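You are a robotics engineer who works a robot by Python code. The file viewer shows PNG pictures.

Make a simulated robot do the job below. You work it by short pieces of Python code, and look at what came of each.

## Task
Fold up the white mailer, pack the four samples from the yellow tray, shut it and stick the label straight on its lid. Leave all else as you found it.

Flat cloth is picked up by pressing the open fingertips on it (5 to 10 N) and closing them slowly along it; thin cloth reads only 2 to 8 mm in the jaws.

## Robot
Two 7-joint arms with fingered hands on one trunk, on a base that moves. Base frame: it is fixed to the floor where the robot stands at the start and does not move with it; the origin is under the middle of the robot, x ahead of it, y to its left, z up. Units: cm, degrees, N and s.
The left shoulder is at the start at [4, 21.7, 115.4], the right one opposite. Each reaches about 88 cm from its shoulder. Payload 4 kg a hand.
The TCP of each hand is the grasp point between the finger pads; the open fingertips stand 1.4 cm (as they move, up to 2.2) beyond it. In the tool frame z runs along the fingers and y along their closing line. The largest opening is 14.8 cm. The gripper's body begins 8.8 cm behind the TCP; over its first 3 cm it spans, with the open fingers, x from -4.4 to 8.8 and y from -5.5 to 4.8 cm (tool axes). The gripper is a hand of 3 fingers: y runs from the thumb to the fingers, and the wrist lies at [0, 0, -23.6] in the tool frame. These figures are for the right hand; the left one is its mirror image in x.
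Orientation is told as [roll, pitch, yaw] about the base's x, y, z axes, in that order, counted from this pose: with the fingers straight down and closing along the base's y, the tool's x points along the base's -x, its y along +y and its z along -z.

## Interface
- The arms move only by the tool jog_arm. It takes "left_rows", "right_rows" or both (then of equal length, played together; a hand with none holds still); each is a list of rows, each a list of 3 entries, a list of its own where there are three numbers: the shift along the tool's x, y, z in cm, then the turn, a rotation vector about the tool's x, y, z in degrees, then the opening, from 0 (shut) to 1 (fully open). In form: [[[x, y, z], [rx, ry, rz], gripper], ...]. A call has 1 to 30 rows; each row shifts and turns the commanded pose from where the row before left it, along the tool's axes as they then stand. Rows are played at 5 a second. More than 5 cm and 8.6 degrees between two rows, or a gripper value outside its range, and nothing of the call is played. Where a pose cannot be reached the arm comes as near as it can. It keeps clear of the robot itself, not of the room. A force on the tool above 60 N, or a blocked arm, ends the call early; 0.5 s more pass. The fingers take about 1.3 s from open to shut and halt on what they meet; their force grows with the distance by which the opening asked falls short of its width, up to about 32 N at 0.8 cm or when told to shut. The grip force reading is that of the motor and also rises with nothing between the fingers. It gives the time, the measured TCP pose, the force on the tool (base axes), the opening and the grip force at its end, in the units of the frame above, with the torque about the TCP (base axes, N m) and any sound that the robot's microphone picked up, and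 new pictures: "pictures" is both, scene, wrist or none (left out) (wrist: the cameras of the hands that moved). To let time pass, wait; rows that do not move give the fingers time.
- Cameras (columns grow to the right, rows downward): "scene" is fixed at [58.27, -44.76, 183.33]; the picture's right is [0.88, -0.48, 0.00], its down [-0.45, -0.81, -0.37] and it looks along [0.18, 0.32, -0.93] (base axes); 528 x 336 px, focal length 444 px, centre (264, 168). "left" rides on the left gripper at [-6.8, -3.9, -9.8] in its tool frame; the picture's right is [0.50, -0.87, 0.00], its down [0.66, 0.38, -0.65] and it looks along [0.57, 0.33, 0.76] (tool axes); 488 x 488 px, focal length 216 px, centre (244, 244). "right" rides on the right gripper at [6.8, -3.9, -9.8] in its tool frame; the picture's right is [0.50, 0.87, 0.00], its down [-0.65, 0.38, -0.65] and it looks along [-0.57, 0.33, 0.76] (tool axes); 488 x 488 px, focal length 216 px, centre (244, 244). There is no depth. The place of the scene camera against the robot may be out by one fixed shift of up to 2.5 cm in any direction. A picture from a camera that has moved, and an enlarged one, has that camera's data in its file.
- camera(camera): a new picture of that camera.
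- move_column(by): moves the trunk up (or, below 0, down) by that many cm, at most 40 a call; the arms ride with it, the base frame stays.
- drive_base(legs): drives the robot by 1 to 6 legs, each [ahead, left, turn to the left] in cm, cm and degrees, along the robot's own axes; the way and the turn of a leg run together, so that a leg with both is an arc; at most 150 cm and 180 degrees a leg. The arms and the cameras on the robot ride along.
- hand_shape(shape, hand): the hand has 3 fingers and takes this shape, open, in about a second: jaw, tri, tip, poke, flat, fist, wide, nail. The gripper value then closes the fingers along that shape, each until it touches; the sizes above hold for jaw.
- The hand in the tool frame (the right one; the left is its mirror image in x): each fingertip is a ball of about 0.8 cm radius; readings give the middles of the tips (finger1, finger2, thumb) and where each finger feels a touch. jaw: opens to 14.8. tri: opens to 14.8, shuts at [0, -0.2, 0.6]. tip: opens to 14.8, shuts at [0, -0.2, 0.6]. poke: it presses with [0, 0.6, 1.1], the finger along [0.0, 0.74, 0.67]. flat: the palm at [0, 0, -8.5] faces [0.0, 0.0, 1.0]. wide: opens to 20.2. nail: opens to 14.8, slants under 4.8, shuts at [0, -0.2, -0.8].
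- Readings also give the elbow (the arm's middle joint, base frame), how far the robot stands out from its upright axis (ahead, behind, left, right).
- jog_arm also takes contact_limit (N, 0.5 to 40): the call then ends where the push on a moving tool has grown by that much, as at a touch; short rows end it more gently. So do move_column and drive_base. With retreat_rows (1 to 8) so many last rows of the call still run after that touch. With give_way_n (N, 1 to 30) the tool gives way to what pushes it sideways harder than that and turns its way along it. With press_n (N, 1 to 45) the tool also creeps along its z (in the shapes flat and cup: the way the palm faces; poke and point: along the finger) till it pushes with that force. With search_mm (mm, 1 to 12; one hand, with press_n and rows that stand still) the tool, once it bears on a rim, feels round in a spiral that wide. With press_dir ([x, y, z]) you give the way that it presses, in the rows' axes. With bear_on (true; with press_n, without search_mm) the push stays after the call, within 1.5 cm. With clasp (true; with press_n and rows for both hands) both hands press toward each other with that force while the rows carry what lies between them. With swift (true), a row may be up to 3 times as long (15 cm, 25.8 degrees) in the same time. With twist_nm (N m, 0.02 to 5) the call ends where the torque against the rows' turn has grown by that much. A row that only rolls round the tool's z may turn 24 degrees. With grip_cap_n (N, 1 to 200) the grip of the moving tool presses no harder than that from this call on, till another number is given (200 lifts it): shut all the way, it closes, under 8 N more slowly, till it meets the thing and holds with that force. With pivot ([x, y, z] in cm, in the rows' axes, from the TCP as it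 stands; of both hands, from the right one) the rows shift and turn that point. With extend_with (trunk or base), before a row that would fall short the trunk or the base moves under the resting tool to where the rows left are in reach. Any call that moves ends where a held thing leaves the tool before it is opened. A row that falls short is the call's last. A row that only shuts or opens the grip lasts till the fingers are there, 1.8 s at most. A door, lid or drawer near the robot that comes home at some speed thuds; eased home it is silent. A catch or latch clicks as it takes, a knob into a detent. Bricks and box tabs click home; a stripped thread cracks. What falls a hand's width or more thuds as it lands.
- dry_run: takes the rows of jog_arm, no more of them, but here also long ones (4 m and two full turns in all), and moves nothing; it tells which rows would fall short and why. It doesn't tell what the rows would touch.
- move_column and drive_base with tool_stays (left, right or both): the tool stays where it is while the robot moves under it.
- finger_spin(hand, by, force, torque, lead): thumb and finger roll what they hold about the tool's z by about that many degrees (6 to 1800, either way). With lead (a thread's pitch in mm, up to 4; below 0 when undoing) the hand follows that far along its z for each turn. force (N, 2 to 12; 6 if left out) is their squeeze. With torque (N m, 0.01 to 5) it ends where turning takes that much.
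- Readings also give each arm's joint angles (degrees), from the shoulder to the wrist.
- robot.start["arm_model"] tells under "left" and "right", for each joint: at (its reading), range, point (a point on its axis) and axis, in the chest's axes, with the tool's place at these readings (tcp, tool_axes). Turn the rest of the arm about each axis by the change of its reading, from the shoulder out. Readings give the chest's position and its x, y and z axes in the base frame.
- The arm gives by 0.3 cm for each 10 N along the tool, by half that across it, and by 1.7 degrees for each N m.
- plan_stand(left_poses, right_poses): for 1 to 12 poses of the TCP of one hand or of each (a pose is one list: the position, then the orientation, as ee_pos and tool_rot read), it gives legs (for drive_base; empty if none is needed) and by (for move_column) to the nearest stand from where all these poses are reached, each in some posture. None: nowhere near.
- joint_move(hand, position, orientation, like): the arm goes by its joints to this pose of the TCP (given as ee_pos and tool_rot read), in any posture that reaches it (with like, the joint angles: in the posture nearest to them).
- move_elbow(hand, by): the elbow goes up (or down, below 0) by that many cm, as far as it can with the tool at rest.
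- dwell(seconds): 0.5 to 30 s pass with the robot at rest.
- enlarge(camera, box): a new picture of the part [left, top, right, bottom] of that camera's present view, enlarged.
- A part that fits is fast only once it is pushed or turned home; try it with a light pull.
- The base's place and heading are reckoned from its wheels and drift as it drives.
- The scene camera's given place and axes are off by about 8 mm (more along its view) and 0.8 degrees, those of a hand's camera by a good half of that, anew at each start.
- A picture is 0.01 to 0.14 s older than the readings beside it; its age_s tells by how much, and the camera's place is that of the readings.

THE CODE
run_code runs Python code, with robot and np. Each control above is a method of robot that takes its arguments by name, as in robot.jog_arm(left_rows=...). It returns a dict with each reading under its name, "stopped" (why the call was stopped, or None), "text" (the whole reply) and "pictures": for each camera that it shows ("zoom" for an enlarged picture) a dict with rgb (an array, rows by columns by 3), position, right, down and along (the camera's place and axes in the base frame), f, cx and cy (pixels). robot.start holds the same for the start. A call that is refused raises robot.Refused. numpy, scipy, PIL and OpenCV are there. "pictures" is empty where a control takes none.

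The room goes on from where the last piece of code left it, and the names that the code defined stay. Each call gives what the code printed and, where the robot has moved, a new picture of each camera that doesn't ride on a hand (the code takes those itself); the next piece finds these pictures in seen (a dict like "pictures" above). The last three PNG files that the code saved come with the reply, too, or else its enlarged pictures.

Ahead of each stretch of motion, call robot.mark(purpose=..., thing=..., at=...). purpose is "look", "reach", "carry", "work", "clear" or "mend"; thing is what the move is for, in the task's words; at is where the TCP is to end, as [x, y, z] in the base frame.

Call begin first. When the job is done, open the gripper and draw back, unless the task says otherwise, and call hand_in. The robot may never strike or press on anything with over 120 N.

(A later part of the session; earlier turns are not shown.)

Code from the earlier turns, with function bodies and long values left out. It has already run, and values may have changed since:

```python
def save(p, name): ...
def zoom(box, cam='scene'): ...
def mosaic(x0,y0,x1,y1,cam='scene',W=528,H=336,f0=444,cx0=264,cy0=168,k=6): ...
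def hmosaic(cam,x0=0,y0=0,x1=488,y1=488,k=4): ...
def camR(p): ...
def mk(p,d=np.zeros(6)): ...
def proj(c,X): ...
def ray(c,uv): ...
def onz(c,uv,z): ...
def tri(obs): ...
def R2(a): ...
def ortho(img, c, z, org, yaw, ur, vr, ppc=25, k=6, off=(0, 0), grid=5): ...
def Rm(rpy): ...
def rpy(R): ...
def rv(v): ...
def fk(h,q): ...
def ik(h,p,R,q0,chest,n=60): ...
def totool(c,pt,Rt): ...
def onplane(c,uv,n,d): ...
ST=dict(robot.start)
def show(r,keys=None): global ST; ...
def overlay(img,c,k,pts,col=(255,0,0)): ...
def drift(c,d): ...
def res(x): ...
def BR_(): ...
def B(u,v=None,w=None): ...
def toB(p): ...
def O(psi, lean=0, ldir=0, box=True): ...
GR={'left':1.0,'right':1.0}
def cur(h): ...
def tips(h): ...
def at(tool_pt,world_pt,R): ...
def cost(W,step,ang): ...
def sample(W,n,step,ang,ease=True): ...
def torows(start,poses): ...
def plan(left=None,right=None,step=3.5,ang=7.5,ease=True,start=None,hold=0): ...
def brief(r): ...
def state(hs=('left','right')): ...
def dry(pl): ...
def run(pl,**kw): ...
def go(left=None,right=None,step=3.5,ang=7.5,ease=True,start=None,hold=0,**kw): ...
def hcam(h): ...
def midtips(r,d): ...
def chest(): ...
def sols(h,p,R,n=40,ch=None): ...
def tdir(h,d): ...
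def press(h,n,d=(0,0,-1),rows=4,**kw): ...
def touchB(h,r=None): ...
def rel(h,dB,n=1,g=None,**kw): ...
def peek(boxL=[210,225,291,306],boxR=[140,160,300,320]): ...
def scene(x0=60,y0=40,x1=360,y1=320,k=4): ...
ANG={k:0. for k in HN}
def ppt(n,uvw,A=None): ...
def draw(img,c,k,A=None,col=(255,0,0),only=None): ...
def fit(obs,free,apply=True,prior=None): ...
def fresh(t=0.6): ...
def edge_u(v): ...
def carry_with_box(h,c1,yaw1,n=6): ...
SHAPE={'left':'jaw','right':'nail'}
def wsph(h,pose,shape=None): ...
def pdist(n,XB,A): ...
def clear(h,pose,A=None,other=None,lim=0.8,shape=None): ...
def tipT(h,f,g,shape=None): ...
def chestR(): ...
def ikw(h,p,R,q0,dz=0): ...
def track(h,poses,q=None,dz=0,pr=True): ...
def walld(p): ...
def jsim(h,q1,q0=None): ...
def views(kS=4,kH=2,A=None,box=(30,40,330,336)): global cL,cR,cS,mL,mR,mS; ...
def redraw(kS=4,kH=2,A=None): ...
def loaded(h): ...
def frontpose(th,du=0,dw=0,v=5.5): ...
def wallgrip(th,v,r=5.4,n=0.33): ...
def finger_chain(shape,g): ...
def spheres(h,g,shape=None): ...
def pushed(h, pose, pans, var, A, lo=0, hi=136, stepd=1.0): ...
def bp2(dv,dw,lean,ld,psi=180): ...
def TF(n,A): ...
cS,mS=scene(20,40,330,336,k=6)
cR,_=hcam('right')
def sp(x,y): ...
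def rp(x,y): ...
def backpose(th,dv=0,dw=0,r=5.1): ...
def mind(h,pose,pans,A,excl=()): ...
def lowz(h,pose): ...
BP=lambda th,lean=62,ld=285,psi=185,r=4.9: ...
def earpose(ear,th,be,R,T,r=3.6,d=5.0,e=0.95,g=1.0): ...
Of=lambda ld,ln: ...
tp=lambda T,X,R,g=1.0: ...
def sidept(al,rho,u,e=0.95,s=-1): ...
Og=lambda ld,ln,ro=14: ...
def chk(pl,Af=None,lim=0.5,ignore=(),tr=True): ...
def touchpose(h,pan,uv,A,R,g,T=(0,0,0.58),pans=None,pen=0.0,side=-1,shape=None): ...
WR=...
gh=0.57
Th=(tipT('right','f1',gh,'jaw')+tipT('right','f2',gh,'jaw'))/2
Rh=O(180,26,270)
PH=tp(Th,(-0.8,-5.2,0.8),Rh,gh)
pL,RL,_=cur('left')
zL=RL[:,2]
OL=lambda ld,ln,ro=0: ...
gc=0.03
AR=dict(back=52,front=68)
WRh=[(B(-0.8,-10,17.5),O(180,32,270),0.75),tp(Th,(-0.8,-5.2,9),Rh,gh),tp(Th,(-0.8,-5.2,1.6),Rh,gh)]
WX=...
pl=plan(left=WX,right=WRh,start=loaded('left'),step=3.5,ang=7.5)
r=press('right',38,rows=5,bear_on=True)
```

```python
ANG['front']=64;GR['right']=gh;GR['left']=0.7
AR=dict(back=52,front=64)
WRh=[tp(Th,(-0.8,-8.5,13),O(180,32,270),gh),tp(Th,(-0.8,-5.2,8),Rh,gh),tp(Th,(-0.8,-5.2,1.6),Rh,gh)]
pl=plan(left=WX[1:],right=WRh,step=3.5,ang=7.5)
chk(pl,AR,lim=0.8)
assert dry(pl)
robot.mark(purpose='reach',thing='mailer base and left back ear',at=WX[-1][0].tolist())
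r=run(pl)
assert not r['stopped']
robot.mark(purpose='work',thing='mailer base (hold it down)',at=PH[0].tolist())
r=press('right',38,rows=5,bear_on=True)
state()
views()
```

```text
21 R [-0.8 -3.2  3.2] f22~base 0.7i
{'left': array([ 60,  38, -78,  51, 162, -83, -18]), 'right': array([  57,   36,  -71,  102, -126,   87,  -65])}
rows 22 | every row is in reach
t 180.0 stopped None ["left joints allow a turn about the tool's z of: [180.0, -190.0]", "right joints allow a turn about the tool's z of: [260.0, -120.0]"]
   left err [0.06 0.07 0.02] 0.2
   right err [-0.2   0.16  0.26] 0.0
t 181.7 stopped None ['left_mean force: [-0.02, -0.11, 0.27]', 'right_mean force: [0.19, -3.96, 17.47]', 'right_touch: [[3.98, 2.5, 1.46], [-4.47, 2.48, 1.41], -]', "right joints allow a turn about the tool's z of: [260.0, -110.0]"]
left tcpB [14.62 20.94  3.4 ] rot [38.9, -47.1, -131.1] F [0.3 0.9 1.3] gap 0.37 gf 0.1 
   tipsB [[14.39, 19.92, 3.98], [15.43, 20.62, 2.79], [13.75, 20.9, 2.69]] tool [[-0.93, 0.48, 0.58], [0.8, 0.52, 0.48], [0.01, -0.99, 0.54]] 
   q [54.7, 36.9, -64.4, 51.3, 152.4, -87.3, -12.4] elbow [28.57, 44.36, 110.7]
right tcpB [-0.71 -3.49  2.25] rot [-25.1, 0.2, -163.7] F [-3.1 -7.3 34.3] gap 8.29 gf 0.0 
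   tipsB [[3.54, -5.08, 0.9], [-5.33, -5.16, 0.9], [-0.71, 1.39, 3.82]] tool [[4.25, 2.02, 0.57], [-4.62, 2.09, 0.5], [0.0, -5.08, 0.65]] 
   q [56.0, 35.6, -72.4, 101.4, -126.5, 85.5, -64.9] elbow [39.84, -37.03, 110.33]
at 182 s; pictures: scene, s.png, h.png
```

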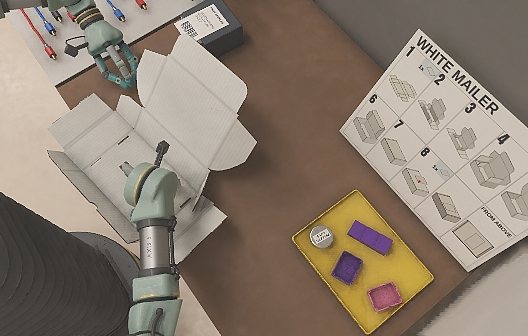

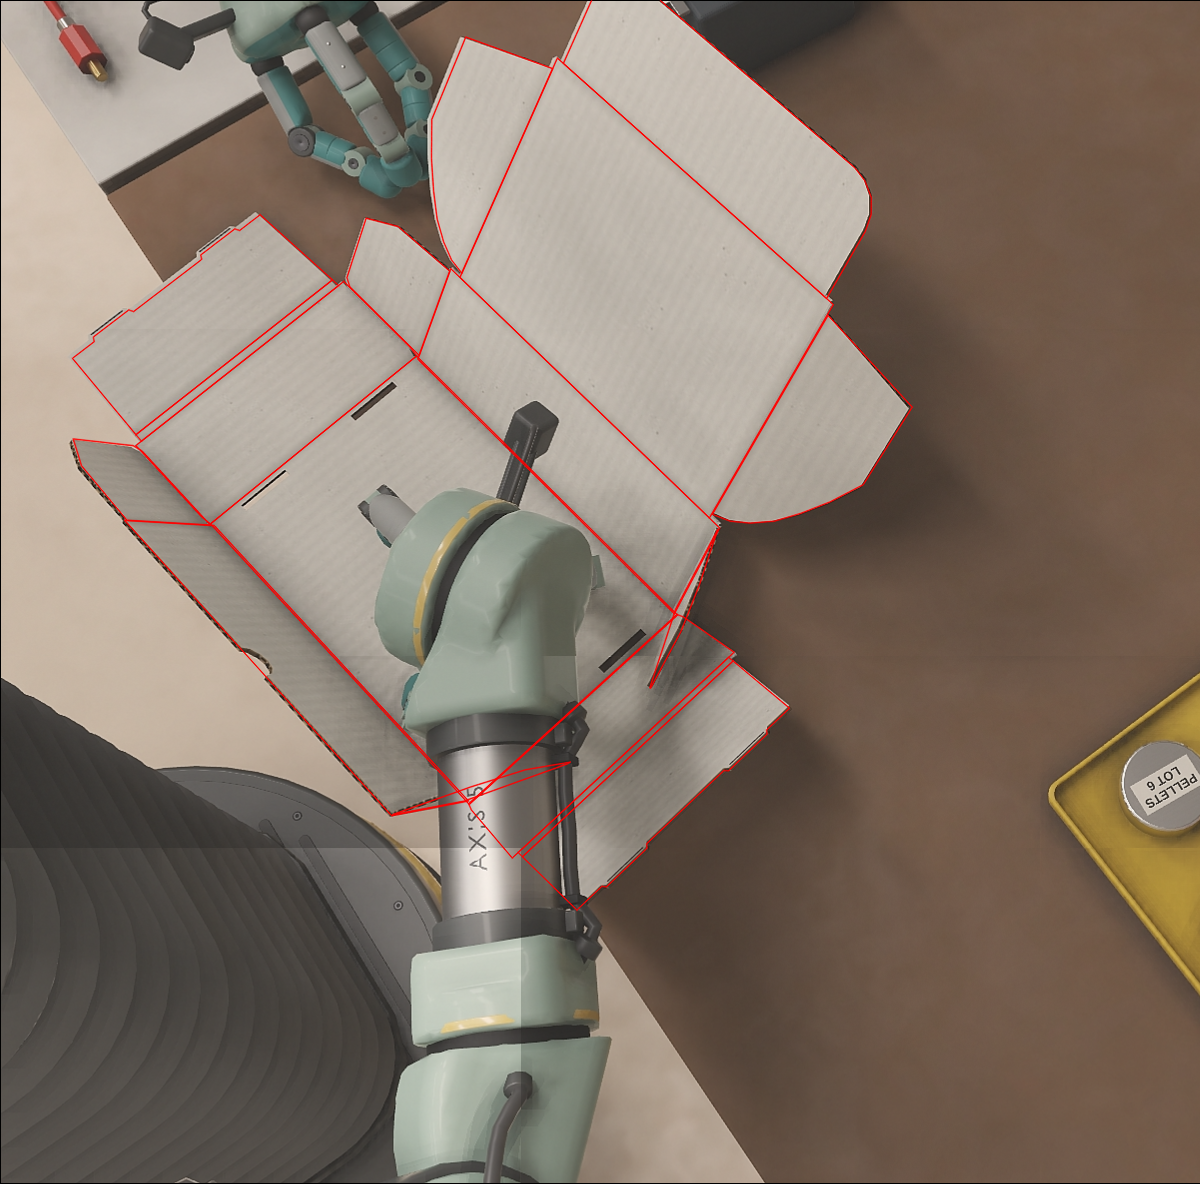

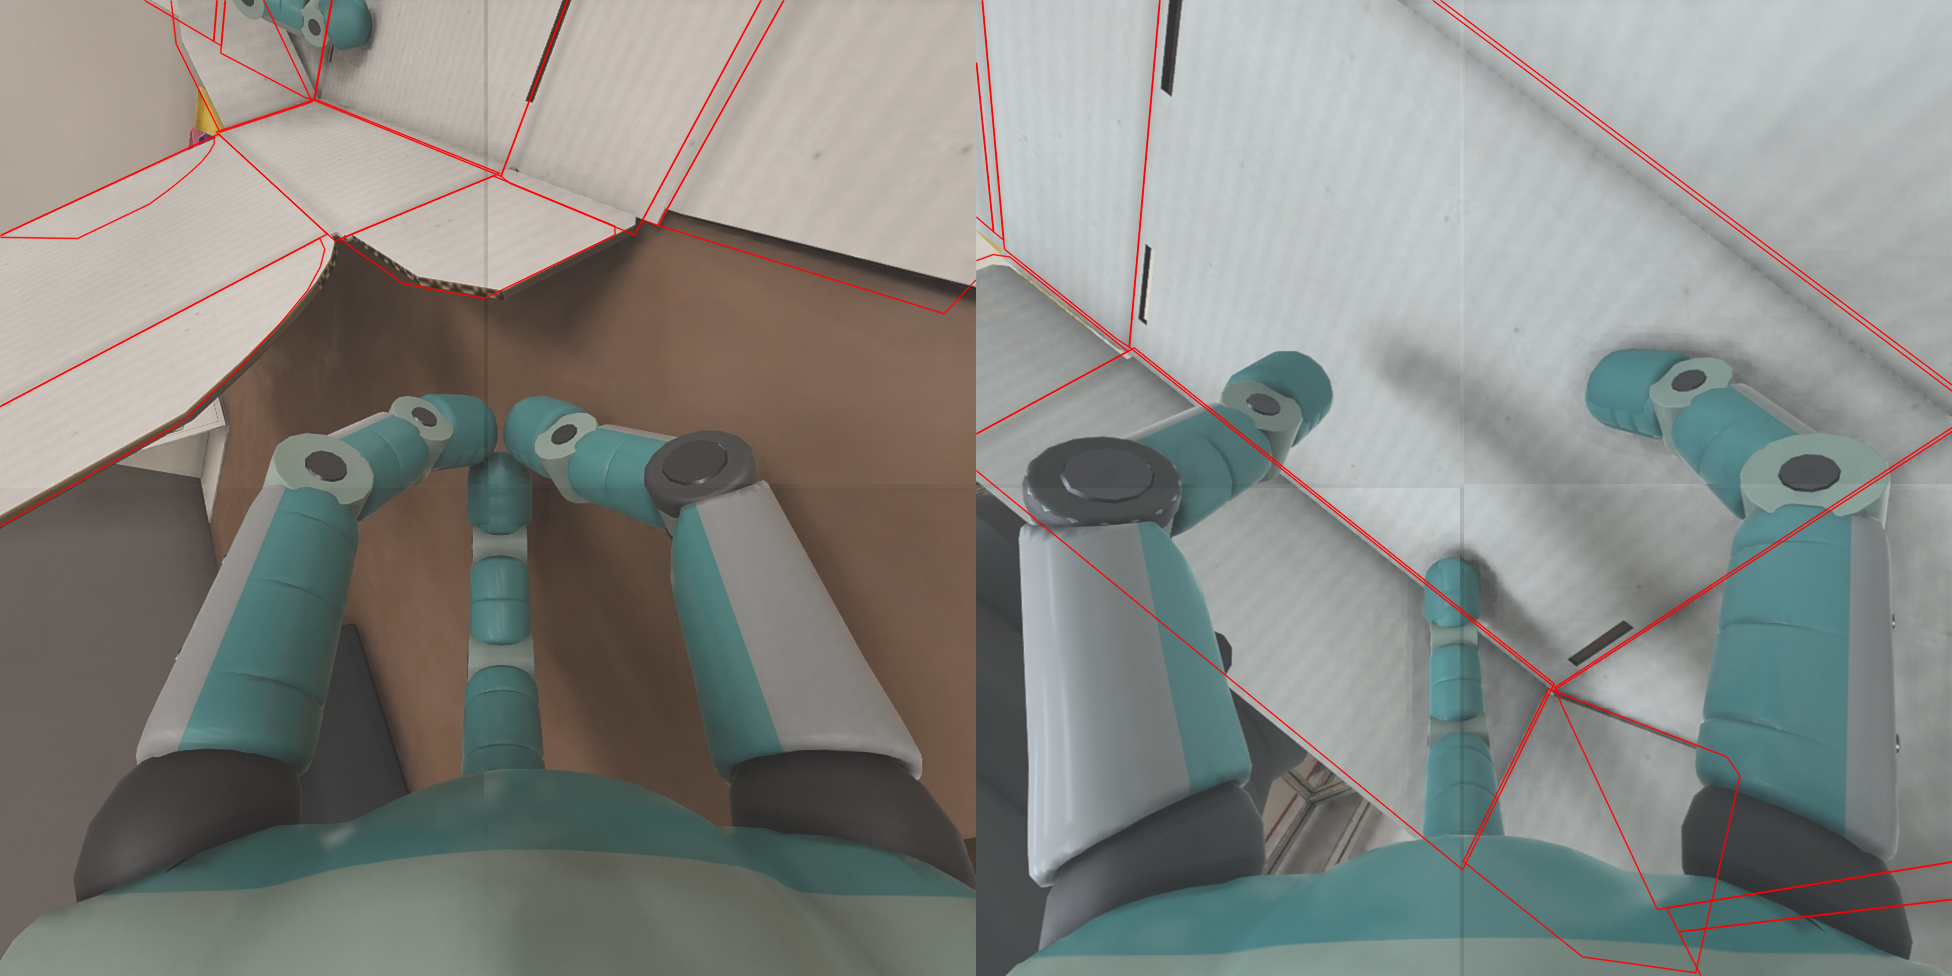

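```python
AR=dict(back=52,front=64)
seq=[('beL',52,-4,5.2,80,58,5.2),('beL',70,8,5.2,80,58,4.5),('beL',76,26,5.3,82,58,3.9),('beL',72,53,5.2,86,58,3.5),('beL',68,80,5.0,90,58,3.2),('beL',65,100,5.0,94,58,3.2),('beL',63,118,5.0,98,58,3.2)]
WB=[];AB=[]
for e,th,be,d,ld,ln,r_ in seq:
    A=dict(AR,back=th,beL=be);WB.append(touchpose('left',e,(7.65+r_,11.5+d),A,OL(ld,ln),gc));AB.append(A)
for P,A in zip(WB,AB):print(toB(P[0]).round(1),A['back'],A['beL'],clear('left',P,A,cur('right')))
pl=plan(left=WB,step=1.3,ang=4)
chk(pl,AR,lim=0.3,ignore=('beL',))
assert dry(pl)
robot.mark(purpose='work',thing='mailer left back ear',at=WB[-1][0].tolist())
r=run(pl)
state();ANG.update(back=62,beL=118)
views()
```

```text
[13.2 17.   2.5] 52 -4 th1~beL -0.0o
[10.6 17.4  4. ] 70 8 th1~beL -0.0o
[ 7.8 17.4  4.2] 76 26 f12~beL -0.0o
[ 5.7 16.4  4.5] 72 53 f12~beL -0.0o
[ 4.5 14.3  4.9] 68 80 f12~beL -0.0o
[ 4.3 12.5  5.3] 65 100 f12~beL -0.0o
[ 4.6 10.8  5.3] 63 118 f12~beL -0.0o
{'left': array([ 49,  48, -76, 104, 103, -32,  27])}
rows 16 | every row is in reach
t 186.6 stopped None ['left_touch: [[-0.63, 0.89, 1.58], -, -]', 'right_touch: [[4.28, 2.9, 1.32], [-4.25, 3.02, 1.52], -]', "left joints allow a turn about the tool's z of: [200.0, -200.0]"]
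   left err [-0.12  0.13 -0.19] 0.1
left tcpB [ 4.45 10.88  5.14] rot [38.6, -47.2, -113.1] F [-0.6  0.5  0.5] gap 0.37 gf 0.0 
   tipsB [[4.55, 9.78, 5.86], [5.32, 10.82, 4.52], [3.63, 10.57, 4.43]] tool [[-1.06, 0.55, 0.55], [0.8, 0.52, 0.48], [0.01, -0.99, 0.54]] 
   q [44.2, 47.3, -68.5, 104.0, 101.3, -37.3, 28.6] elbow [21.67, 48.47, 108.79]
right tcpB [-1.05 -3.15  2.64] rot [-25.0, -0.1, -163.5] F [-7.2  0.8 38.6] gap 8.48 gf 0.1 
   tipsB [[3.44, -5.21, 1.17], [-5.38, -5.21, 1.08], [-1.06, 1.73, 4.2]] tool [[4.49, 2.5, 0.45], [-4.33, 2.53, 0.56], [0.0, -5.08, 0.65]] 
   q [56.5, 35.2, -72.6, 101.5, -126.2, 86.1, -64.6] elbow [39.87, -37.08, 110.99]
at 187 s; pictures: scene, s.png, h.png
```

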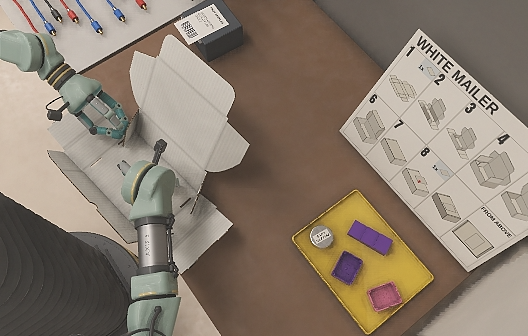

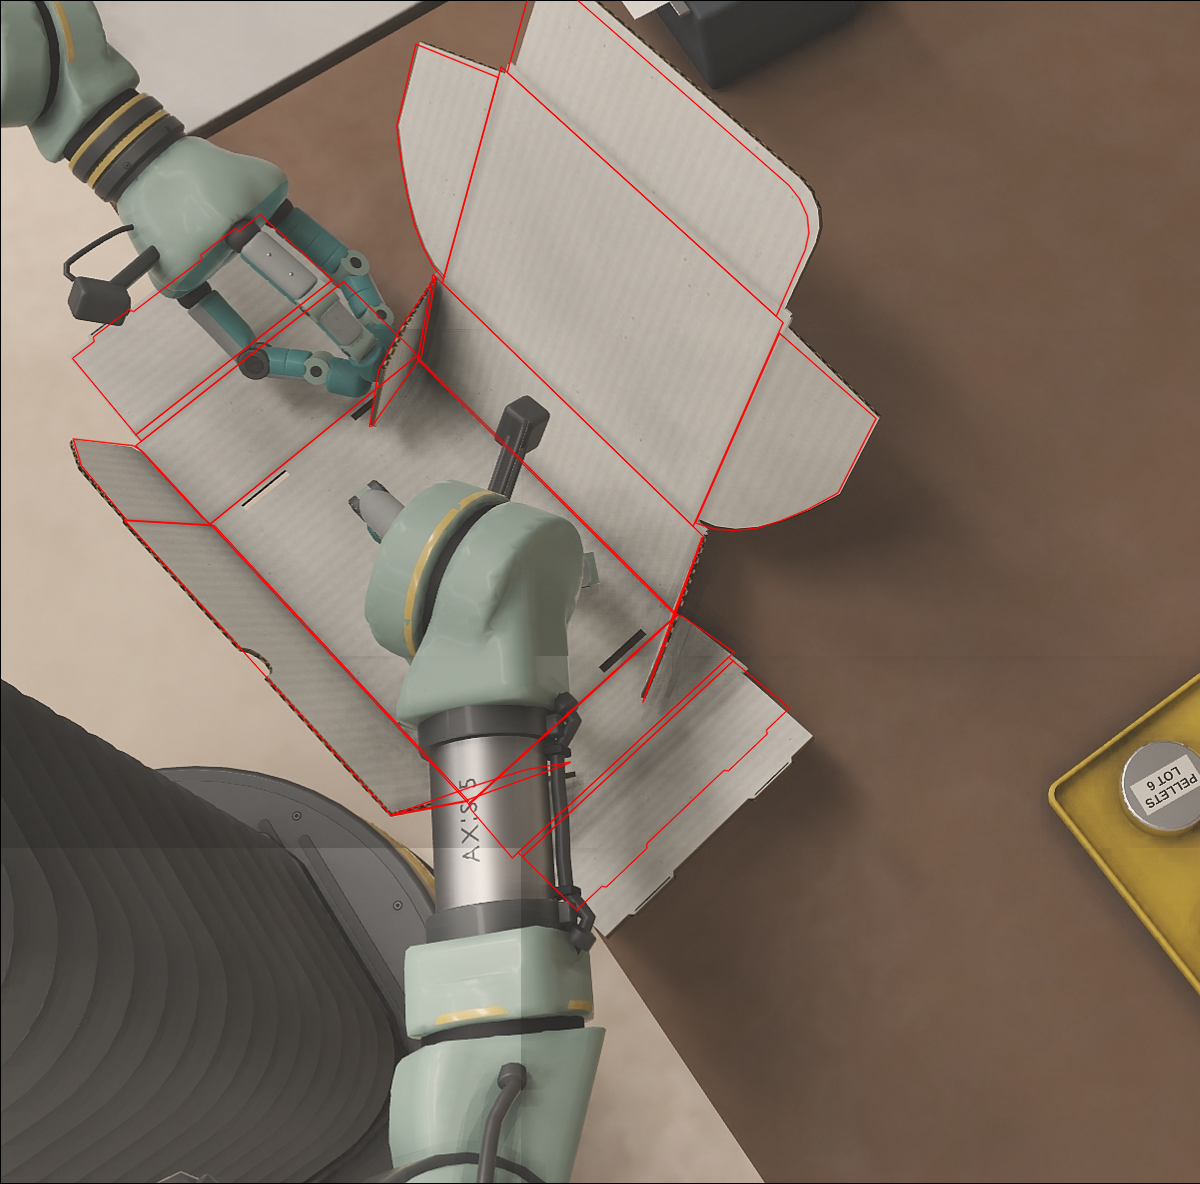

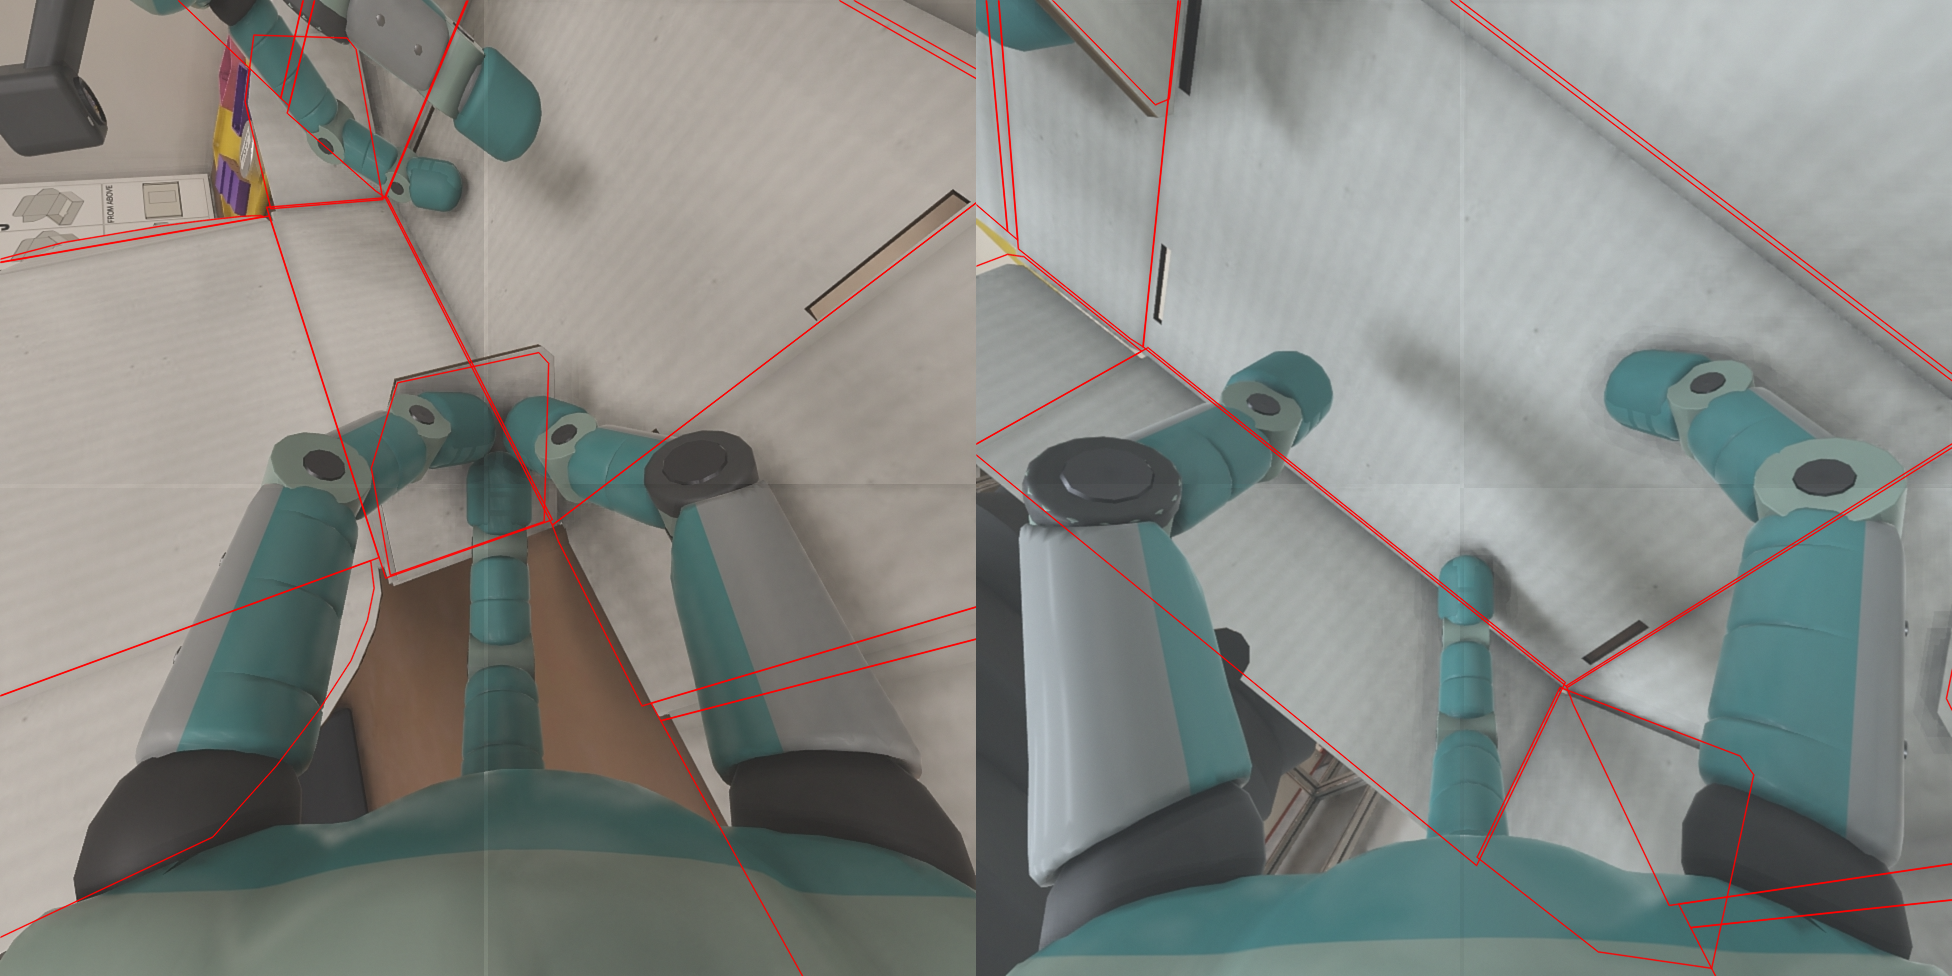

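```python
ANG.update(outR=29,feR=55,beR=58,back=61)
WB2=[touchpose('left','beL',(7.65+3.2,11.5+5.0),dict(back=62,beL=be),OL(ld,58),gc) for be,ld in((126,100),(134,102))]
AR2=dict(beL=67,back=60,front=64)
WF=[(B(3.5,16.0,5.2),OL(100,58),gc),(B(-4,21.0,4.4),OL(102,58),gc),(B(-10,21.4,3.7),OL(106,58),gc),(B(-12.8,20.0,3.2),OL(108,58),gc)];AF=[AR2]*4
for e,th,be,d,ld,ln,r_ in [('feL',64,-6,5.3,108,58,4.4),('feL',80,8,5.3,108,58,4.0),('feL',83,28,5.3,106,58,3.7),('feL',80,54,5.2,102,58,3.5),('feL',76,80,5.0,96,58,3.4),('feL',73,100,5.0,92,58,3.4),('feL',71,118,5.0,88,58,3.4),('feL',70,134,5.0,85,58,3.4)]:
    A=dict(AR2,front=th,feL=be);WF.append(touchpose('left',e,(-7.65-r_,11.5+d),A,OL(ld,ln),gc));AF.append(A)
for P,be in zip(WB2,(126,134)):print(toB(P[0]).round(1),clear('left',P,dict(back=62,beL=be),cur('right')))
for P,A in zip(WF,AF):print(toB(P[0]).round(1),A['front'],A.get('feL'),clear('left',P,A,cur('right')))
q=track('left',WB2+WF)
```

```text
[ 4.9 10.   5.3] f12~beL -0.0o
[5.1 9.4 5.1] f22~beL -0.0o
[ 3.5 16.   5.2] 64 None f12~beL -0.2o
[-4.  21.   4.4] 64 None 
[-10.   21.4   3.7] 64 None 
[-12.8  20.    3.2] 64 None 
[-12.3  17.    2.9] 64 -6 f21~feL -0.0o
[-9.5 17.5  4. ] 80 8 f22~feL -0.0o
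[-7.  17.3  4. ] 83 28 f12~feL -0.0o
[-5.1 16.3  4.2] 80 54 f12~feL -0.0o
[-4.  14.3  4.6] 76 80 f12~feL -0.0o
[-3.7 12.5  5. ] 73 100 f12~feL -0.0o
[-4.  10.8  5.1] 71 118 f12~feL -0.0o
[-4.5  9.5  5. ] 70 134 th2~feL -0.0o
[ 45  46 -69 104  96 -36  35] err 0.0 elbow [ 22  48 108] wall 112
[ 45  46 -70 105  90 -34  41] err 0.0 elbow [ 22  48 108] wall 112
[ 42  55 -68 107 107 -34  22] err 0.0 elbow [ 18  52 110] wall 116
[ 31  67 -68 120 100 -23  20] err 0.0 elbow [ 11  55 113] wall 120
[ 15  70 -61 130  62 -18  49] err 0.0 elbow [  6  55 113] wall 121
[  2  66 -51 134  46 -23  63] err 0.0 elbow [  4  54 110] wall 120
[  4  59 -51 134  46 -31  67] err 0.0 elbow [  5  52 107] wall 118
[ 10  61 -53 132  53 -30  65] err 0.0 elbow [  7  53 108] wall 119
[ 20  61 -59 128  63 -28  57] err 0.0 elbow [  9  53 109] wall 119
[ 29  60 -66 123  76 -27  45] err 0.0 elbow [ 13  53 110] wall 118
[ 37  57 -71 118  92 -31  32] err 0.0 elbow [ 16  52 110] wall 117
[ 40  54 -72 116  98 -35  28] err 0.0 elbow [ 18  51 109] wall 115
[ 42  51 -72 114 102 -38  25] err 0.0 elbow [ 19  50 109] wall 114
[ 43  49 -73 113 104 -40  23] err 0.0 elbow [ 21  49 108] wall 113
at 187 s; pictures: none, as the robot has not moved
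```

```python
robot.mark(purpose='work',thing='mailer left back ear',at=WB2[-1][0].tolist())
r=go(left=WB2,step=0.7,ang=3,contact_limit=6,hold=1)
print(ST['left_ft_force'])
pl=plan(left=WF,step=1.9,ang=4)
chk(pl,AR2,lim=0.3,ignore=('beL','feL'))
assert dry(pl)
robot.mark(purpose='work',thing='mailer left front ear',at=WF[-1][0].tolist())
r=run(pl)
state();ANG.update(back=60,beL=67,feL=132,front=68)
views()
```

```text
rows 5 | every row is in reach
t 188.2 stopped None ['left_touch: [-, [0.53, 0.79, 1.55], -]', 'right_touch: [[4.21, 2.95, 1.49], [-4.24, 2.99, 1.47], -]', "left joints allow a turn about the tool's z of: [210.0, -130.0]"]
   left err [0.04 0.02 0.1 ] 0.1
[0.2, 0.7, 0.2]
{'left': array([ 41,  48, -70, 113, 104, -42,  24])}
rows 25 | every row is in reach
t 193.8 stopped None ['left_touch: [-, -, [-0.52, -1.0, 1.59]]', 'right_touch: [[4.31, 2.96, 1.53], [-4.28, 3.01, 1.54], -]', "left joints allow a turn about the tool's z of: [200.0, -210.0]"]
   left err [ 0.24 -0.13 -0.05] 0.3
left tcpB [-4.27  9.35  4.9 ] rot [39.0, -47.5, -126.2] F [-0.8  0.1  0.7] gap 0.41 gf 0.1 
   tipsB [[-4.27, 8.25, 5.47], [-3.42, 9.07, 4.1], [-5.14, 9.23, 4.19]] tool [[-0.87, 0.61, 0.63], [0.93, 0.47, 0.6], [0.01, -0.99, 0.54]] 
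   q [40.6, 48.2, -69.5, 112.5, 104.2, -42.2, 23.3] elbow [20.07, 48.75, 107.79]
right tcpB [-1.01 -3.17  2.64] rot [-25.0, 0.0, -163.8] F [-6.5 -1.3 37.4] gap 8.51 gf 0.0 
   tipsB [[3.37, -5.19, 1.03], [-5.35, -5.21, 1.07], [-1.0, 1.71, 4.2]] tool [[4.39, 2.5, 0.62], [-4.33, 2.53, 0.56], [0.0, -5.08, 0.65]] 
   q [56.4, 35.3, -72.5, 101.6, -126.4, 86.0, -64.3] elbow [39.87, -37.08, 110.99]
at 194 s; pictures: scene, s.png, h.png
```

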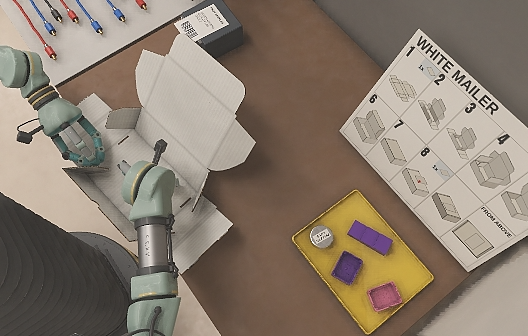

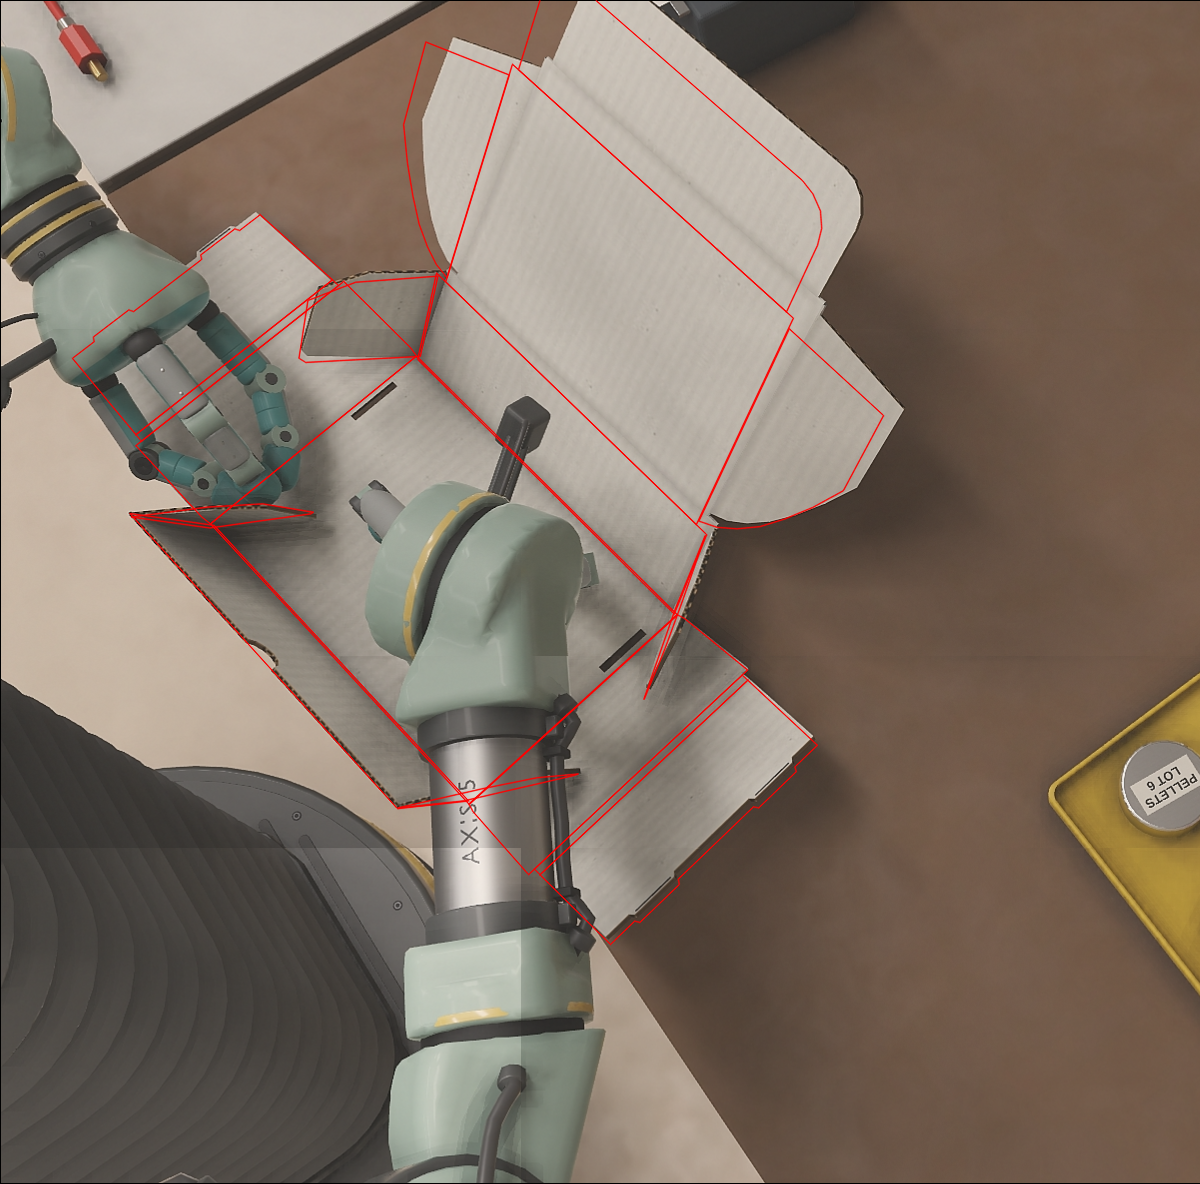

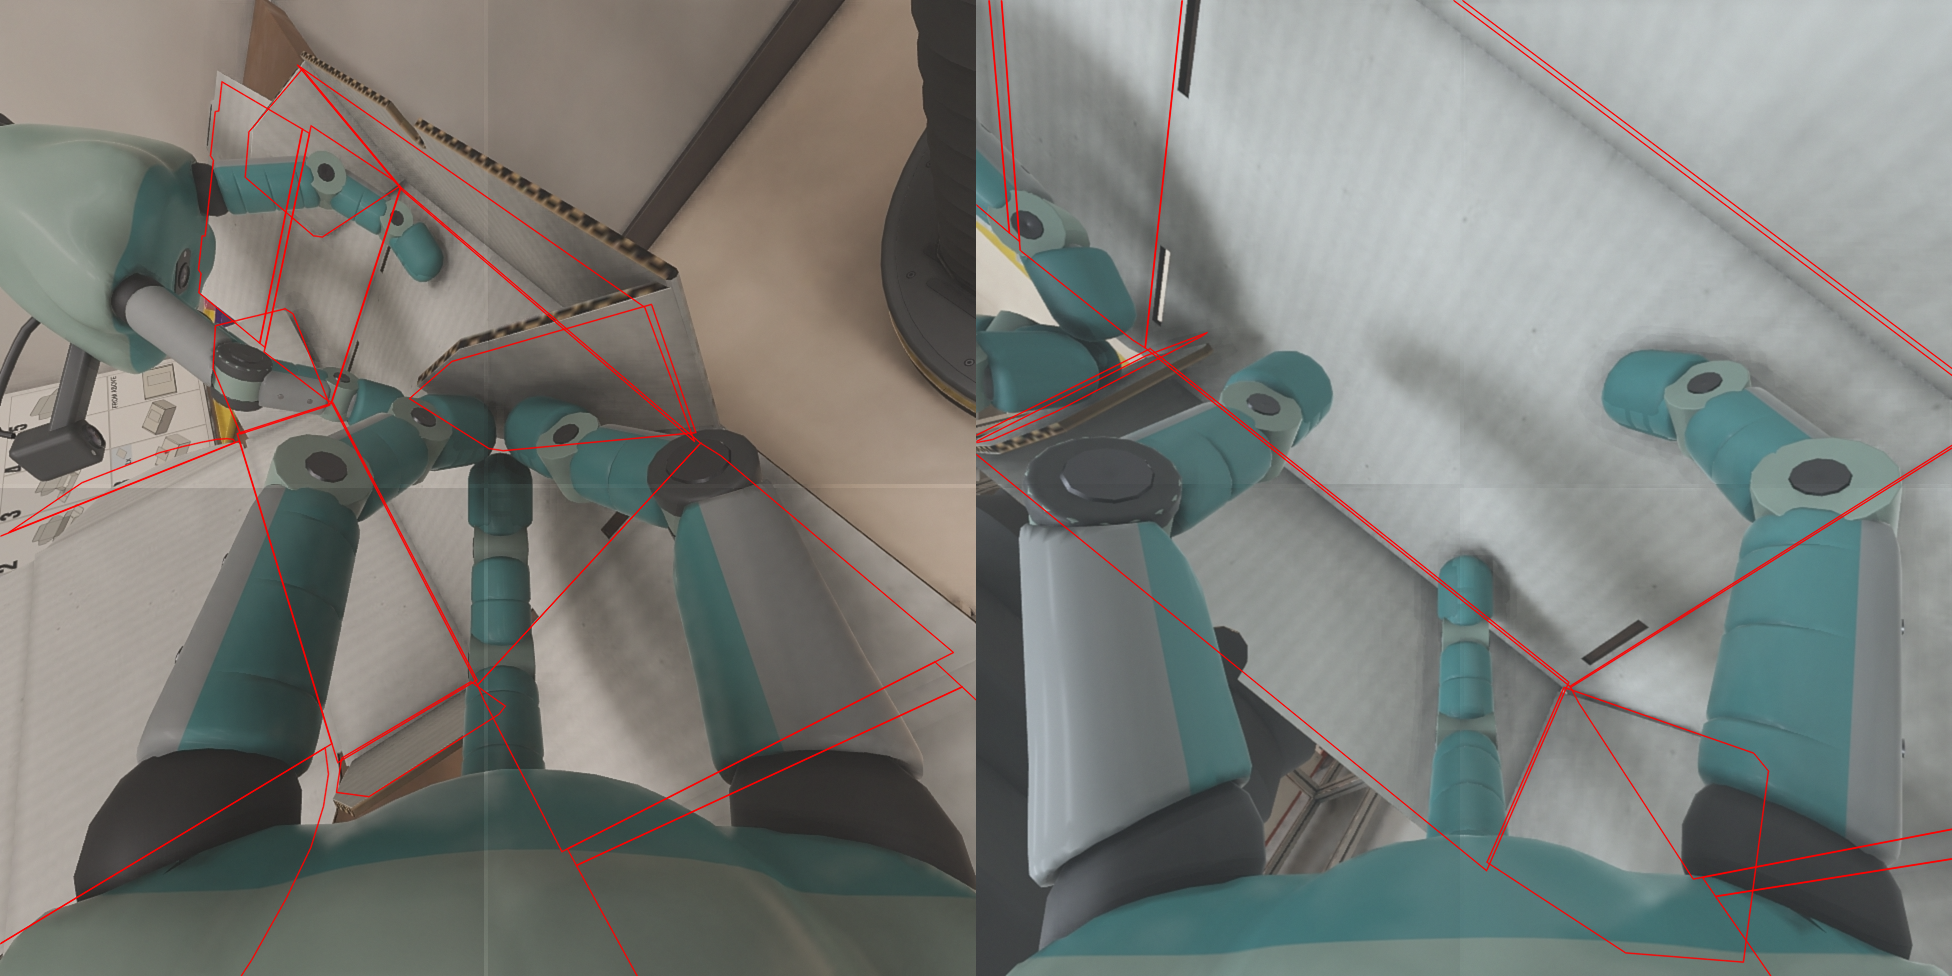

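```python
ANG.update(back=54,lid=-5.5,outR=30.5,feL=67,front=66)
def Dmid(h,S,g): return sum(tipT(h,f,g,'jaw') for f in ('f1','f2','th') if f!=S)/2
gl=0.27;TD=Dmid('left','f1',gl)
W1=[(B(-4.0,17,5.0),OL(90,58),0.1),tp(TD,(-4.4,26.5,2.8),OL(99,60),0.22),tp(TD,(-4.6,29.2,0.4),OL(102,62),gl),tp(TD,(-4.6,28.6,-1.8),OL(102,62),gl),tp(TD,(-4.5,25.4,-1.8),OL(102,62),gl)]
A1=[{}]*5
for al,ph,u,ld,ln in [(6,4,-4.3,101,62),(16,10,-3.5,98,61),(32,8,-2.2,94,59),(50,8,-1,91,56),(68,8,-0.5,90,52),(82,9,-0.5,90,48),(95,16,-0.5,90,44)]:
    A=dict(outL=al,topL=ph/2,inL=ph/2,feL=max(67,al),beL=max(67,al));W1.append(touchpose('left','inL',(u,25.2),A,OL(ld,ln),gl,T=TD,side=-1) if False else tp(TD,ppt('inL',(u,25.2,-1.1),dict(ANG,**A)),OL(ld,ln),gl));A1.append(A)
for P,A in zip(W1,A1):print(toB(P[0]).round(1),A.get('outL'),clear('left',P,A,cur('right'),lim=1.0),'|S',round(mind('left',P,['inL'],A,excl=('f20','f21','f22','th0','th1','th2')),1))
q=track('left',W1)
```

```text
[-4. 17.  5.] None f12~feL 0.7o |S 6.0
[-4.4 26.3  4.3] None  |S 5.1
[-4.6 29.1  1.9] None  |S 3.1
[-4.6 28.5 -0.3] None f12~inL 0.9i |S 0.9
[-4.5 25.3 -0.3] None th2~inL 0.6o, f20~table 0.6 |S 0.9
[-4.3 25.1  2.2] 6 th2~inL -0.1o, f21~table 0.9 |S 1.8
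[-3.5 24.6  5.2] 16 th2~inL -0.1o |S 2.0
[-2.2 23.1  8.4] 32 th2~inL -0.1o |S 2.0
[-1.  20.3 11.7] 50 th2~inL -0.0o |S 1.8
[-0.5 16.6 13.9] 68 f22~inL 0.0o |S 1.6
[-0.5 13.2 14.7] 82 f22~inL 0.0o |S 1.5
[-0.5  9.2 14.7] 95 f22~inL 0.0o |S 1.6
[ 35  59 -65 115 113 -39  13] err 0.0 elbow [ 15  53 110] wall 118
[ 19  71 -55 114 133 -33 -12] err 0.0 elbow [  7  56 114] wall 121
[  9  71 -48 109 145 -33 -27] err 0.0 elbow [  5  56 113] wall 122
[  9  68 -49 106 144 -34 -29] err 0.0 elbow [  5  55 112] wall 121
[ 14  66 -54 108 136 -28 -22] err 0.0 elbow [  7  54 111] wall 120
[ 17  68 -56 111 135 -29 -18] err 0.0 elbow [  7  55 112] wall 121
[ 25  70 -59 113 132 -33  -9] err 0.0 elbow [  9  56 114] wall 121
[ 35  69 -63 115 128 -40   3] err 0.0 elbow [ 11  56 115] wall 121
[ 47  65 -66 117 122 -46  18] err 0.0 elbow [ 15  55 116] wall 120
[ 56  60 -70 119 113 -50  36] err 0.0 elbow [ 19  54 116] wall 118
[ 62  54 -74 121 105 -55  51] err 0.0 elbow [ 23  52 117] wall 116
[ 67  47 -77 120  99 -59  63] err 0.0 elbow [ 27  49 117] wall 112
at 194 s; pictures: none, as the robot has not moved
```

```python
robot.mark(purpose='reach',thing='mailer left side wall',at=W1[3][0].tolist())
r=go(left=W1[:4],step=2.4,ang=5)
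assert not r['stopped']
robot.mark(purpose='work',thing='mailer left side wall',at=W1[-1][0].tolist())
r=go(left=W1[4:],step=1.4,ang=4,contact_limit=7)
fresh(0.5);state();ANG.update(outL=94,topL=7,inL=7,feL=100,beL=98)
views()
```

```text
rows 12 | every row is in reach
t 196.8 stopped None ['right_touch: [[4.21, 3.0, 1.55], [-4.22, 2.9, 1.51], -]', "left joints allow a turn about the tool's z of: [180.0, -220.0]"]
   left err [-0.14  0.16  0.15] 0.5
rows 23 | every row is in reach
t 209.2 stopped None ['left_touch: [-, [2.1, 1.75, 1.49], -]', 'right_touch: [[4.44, 3.11, 1.48], [-4.34, 2.87, 1.52], -]', "left joints allow a turn about the tool's z of: [240.0, -110.0]"]
   left err [ 0.15  0.09 -0.07] 0.3
t 209.7 stopped None ['left_mean force: [-0.5, 1.67, -0.17]', 'left_touch: [-, [2.04, 1.88, 1.49], -]', 'right_mean force: [2.57, 0.21, 36.06]', 'right_touch: [[4.5, 3.1, 1.6], [-4.32, 2.88, 1.47], -]']
left tcpB [-0.35  9.32 14.62] rot [25.9, -37.0, -112.2] F [-0.   1.   0.3] gap 4.04 gf 0.2 
   tipsB [[-0.35, 6.89, 16.13], [2.08, 9.95, 13.2], [-2.79, 9.9, 13.23]] tool [[-2.42, 1.39, 0.61], [2.46, 1.39, 0.6], [-0.01, -2.81, 0.59]] 
   q [65.3, 47.0, -75.6, 120.9, 98.4, -60.5, 63.8] elbow [27.32, 49.19, 116.59]
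right tcpB [-0.55 -3.07  2.65] rot [-25.1, 0.4, -163.5] F [ 2.7  0.1 36.8] gap 8.6 gf 0.1 
   tipsB [[4.05, -5.19, 1.06], [-4.86, -5.13, 1.04], [-0.57, 1.81, 4.22]] tool [[4.58, 2.62, 0.57], [-4.33, 2.53, 0.56], [0.0, -5.08, 0.65]] 
   q [56.7, 35.2, -72.4, 101.5, -126.3, 85.9, -64.8] elbow [40.04, -36.94, 110.55]
at 210 s; pictures: scene, s.png, h.png
```

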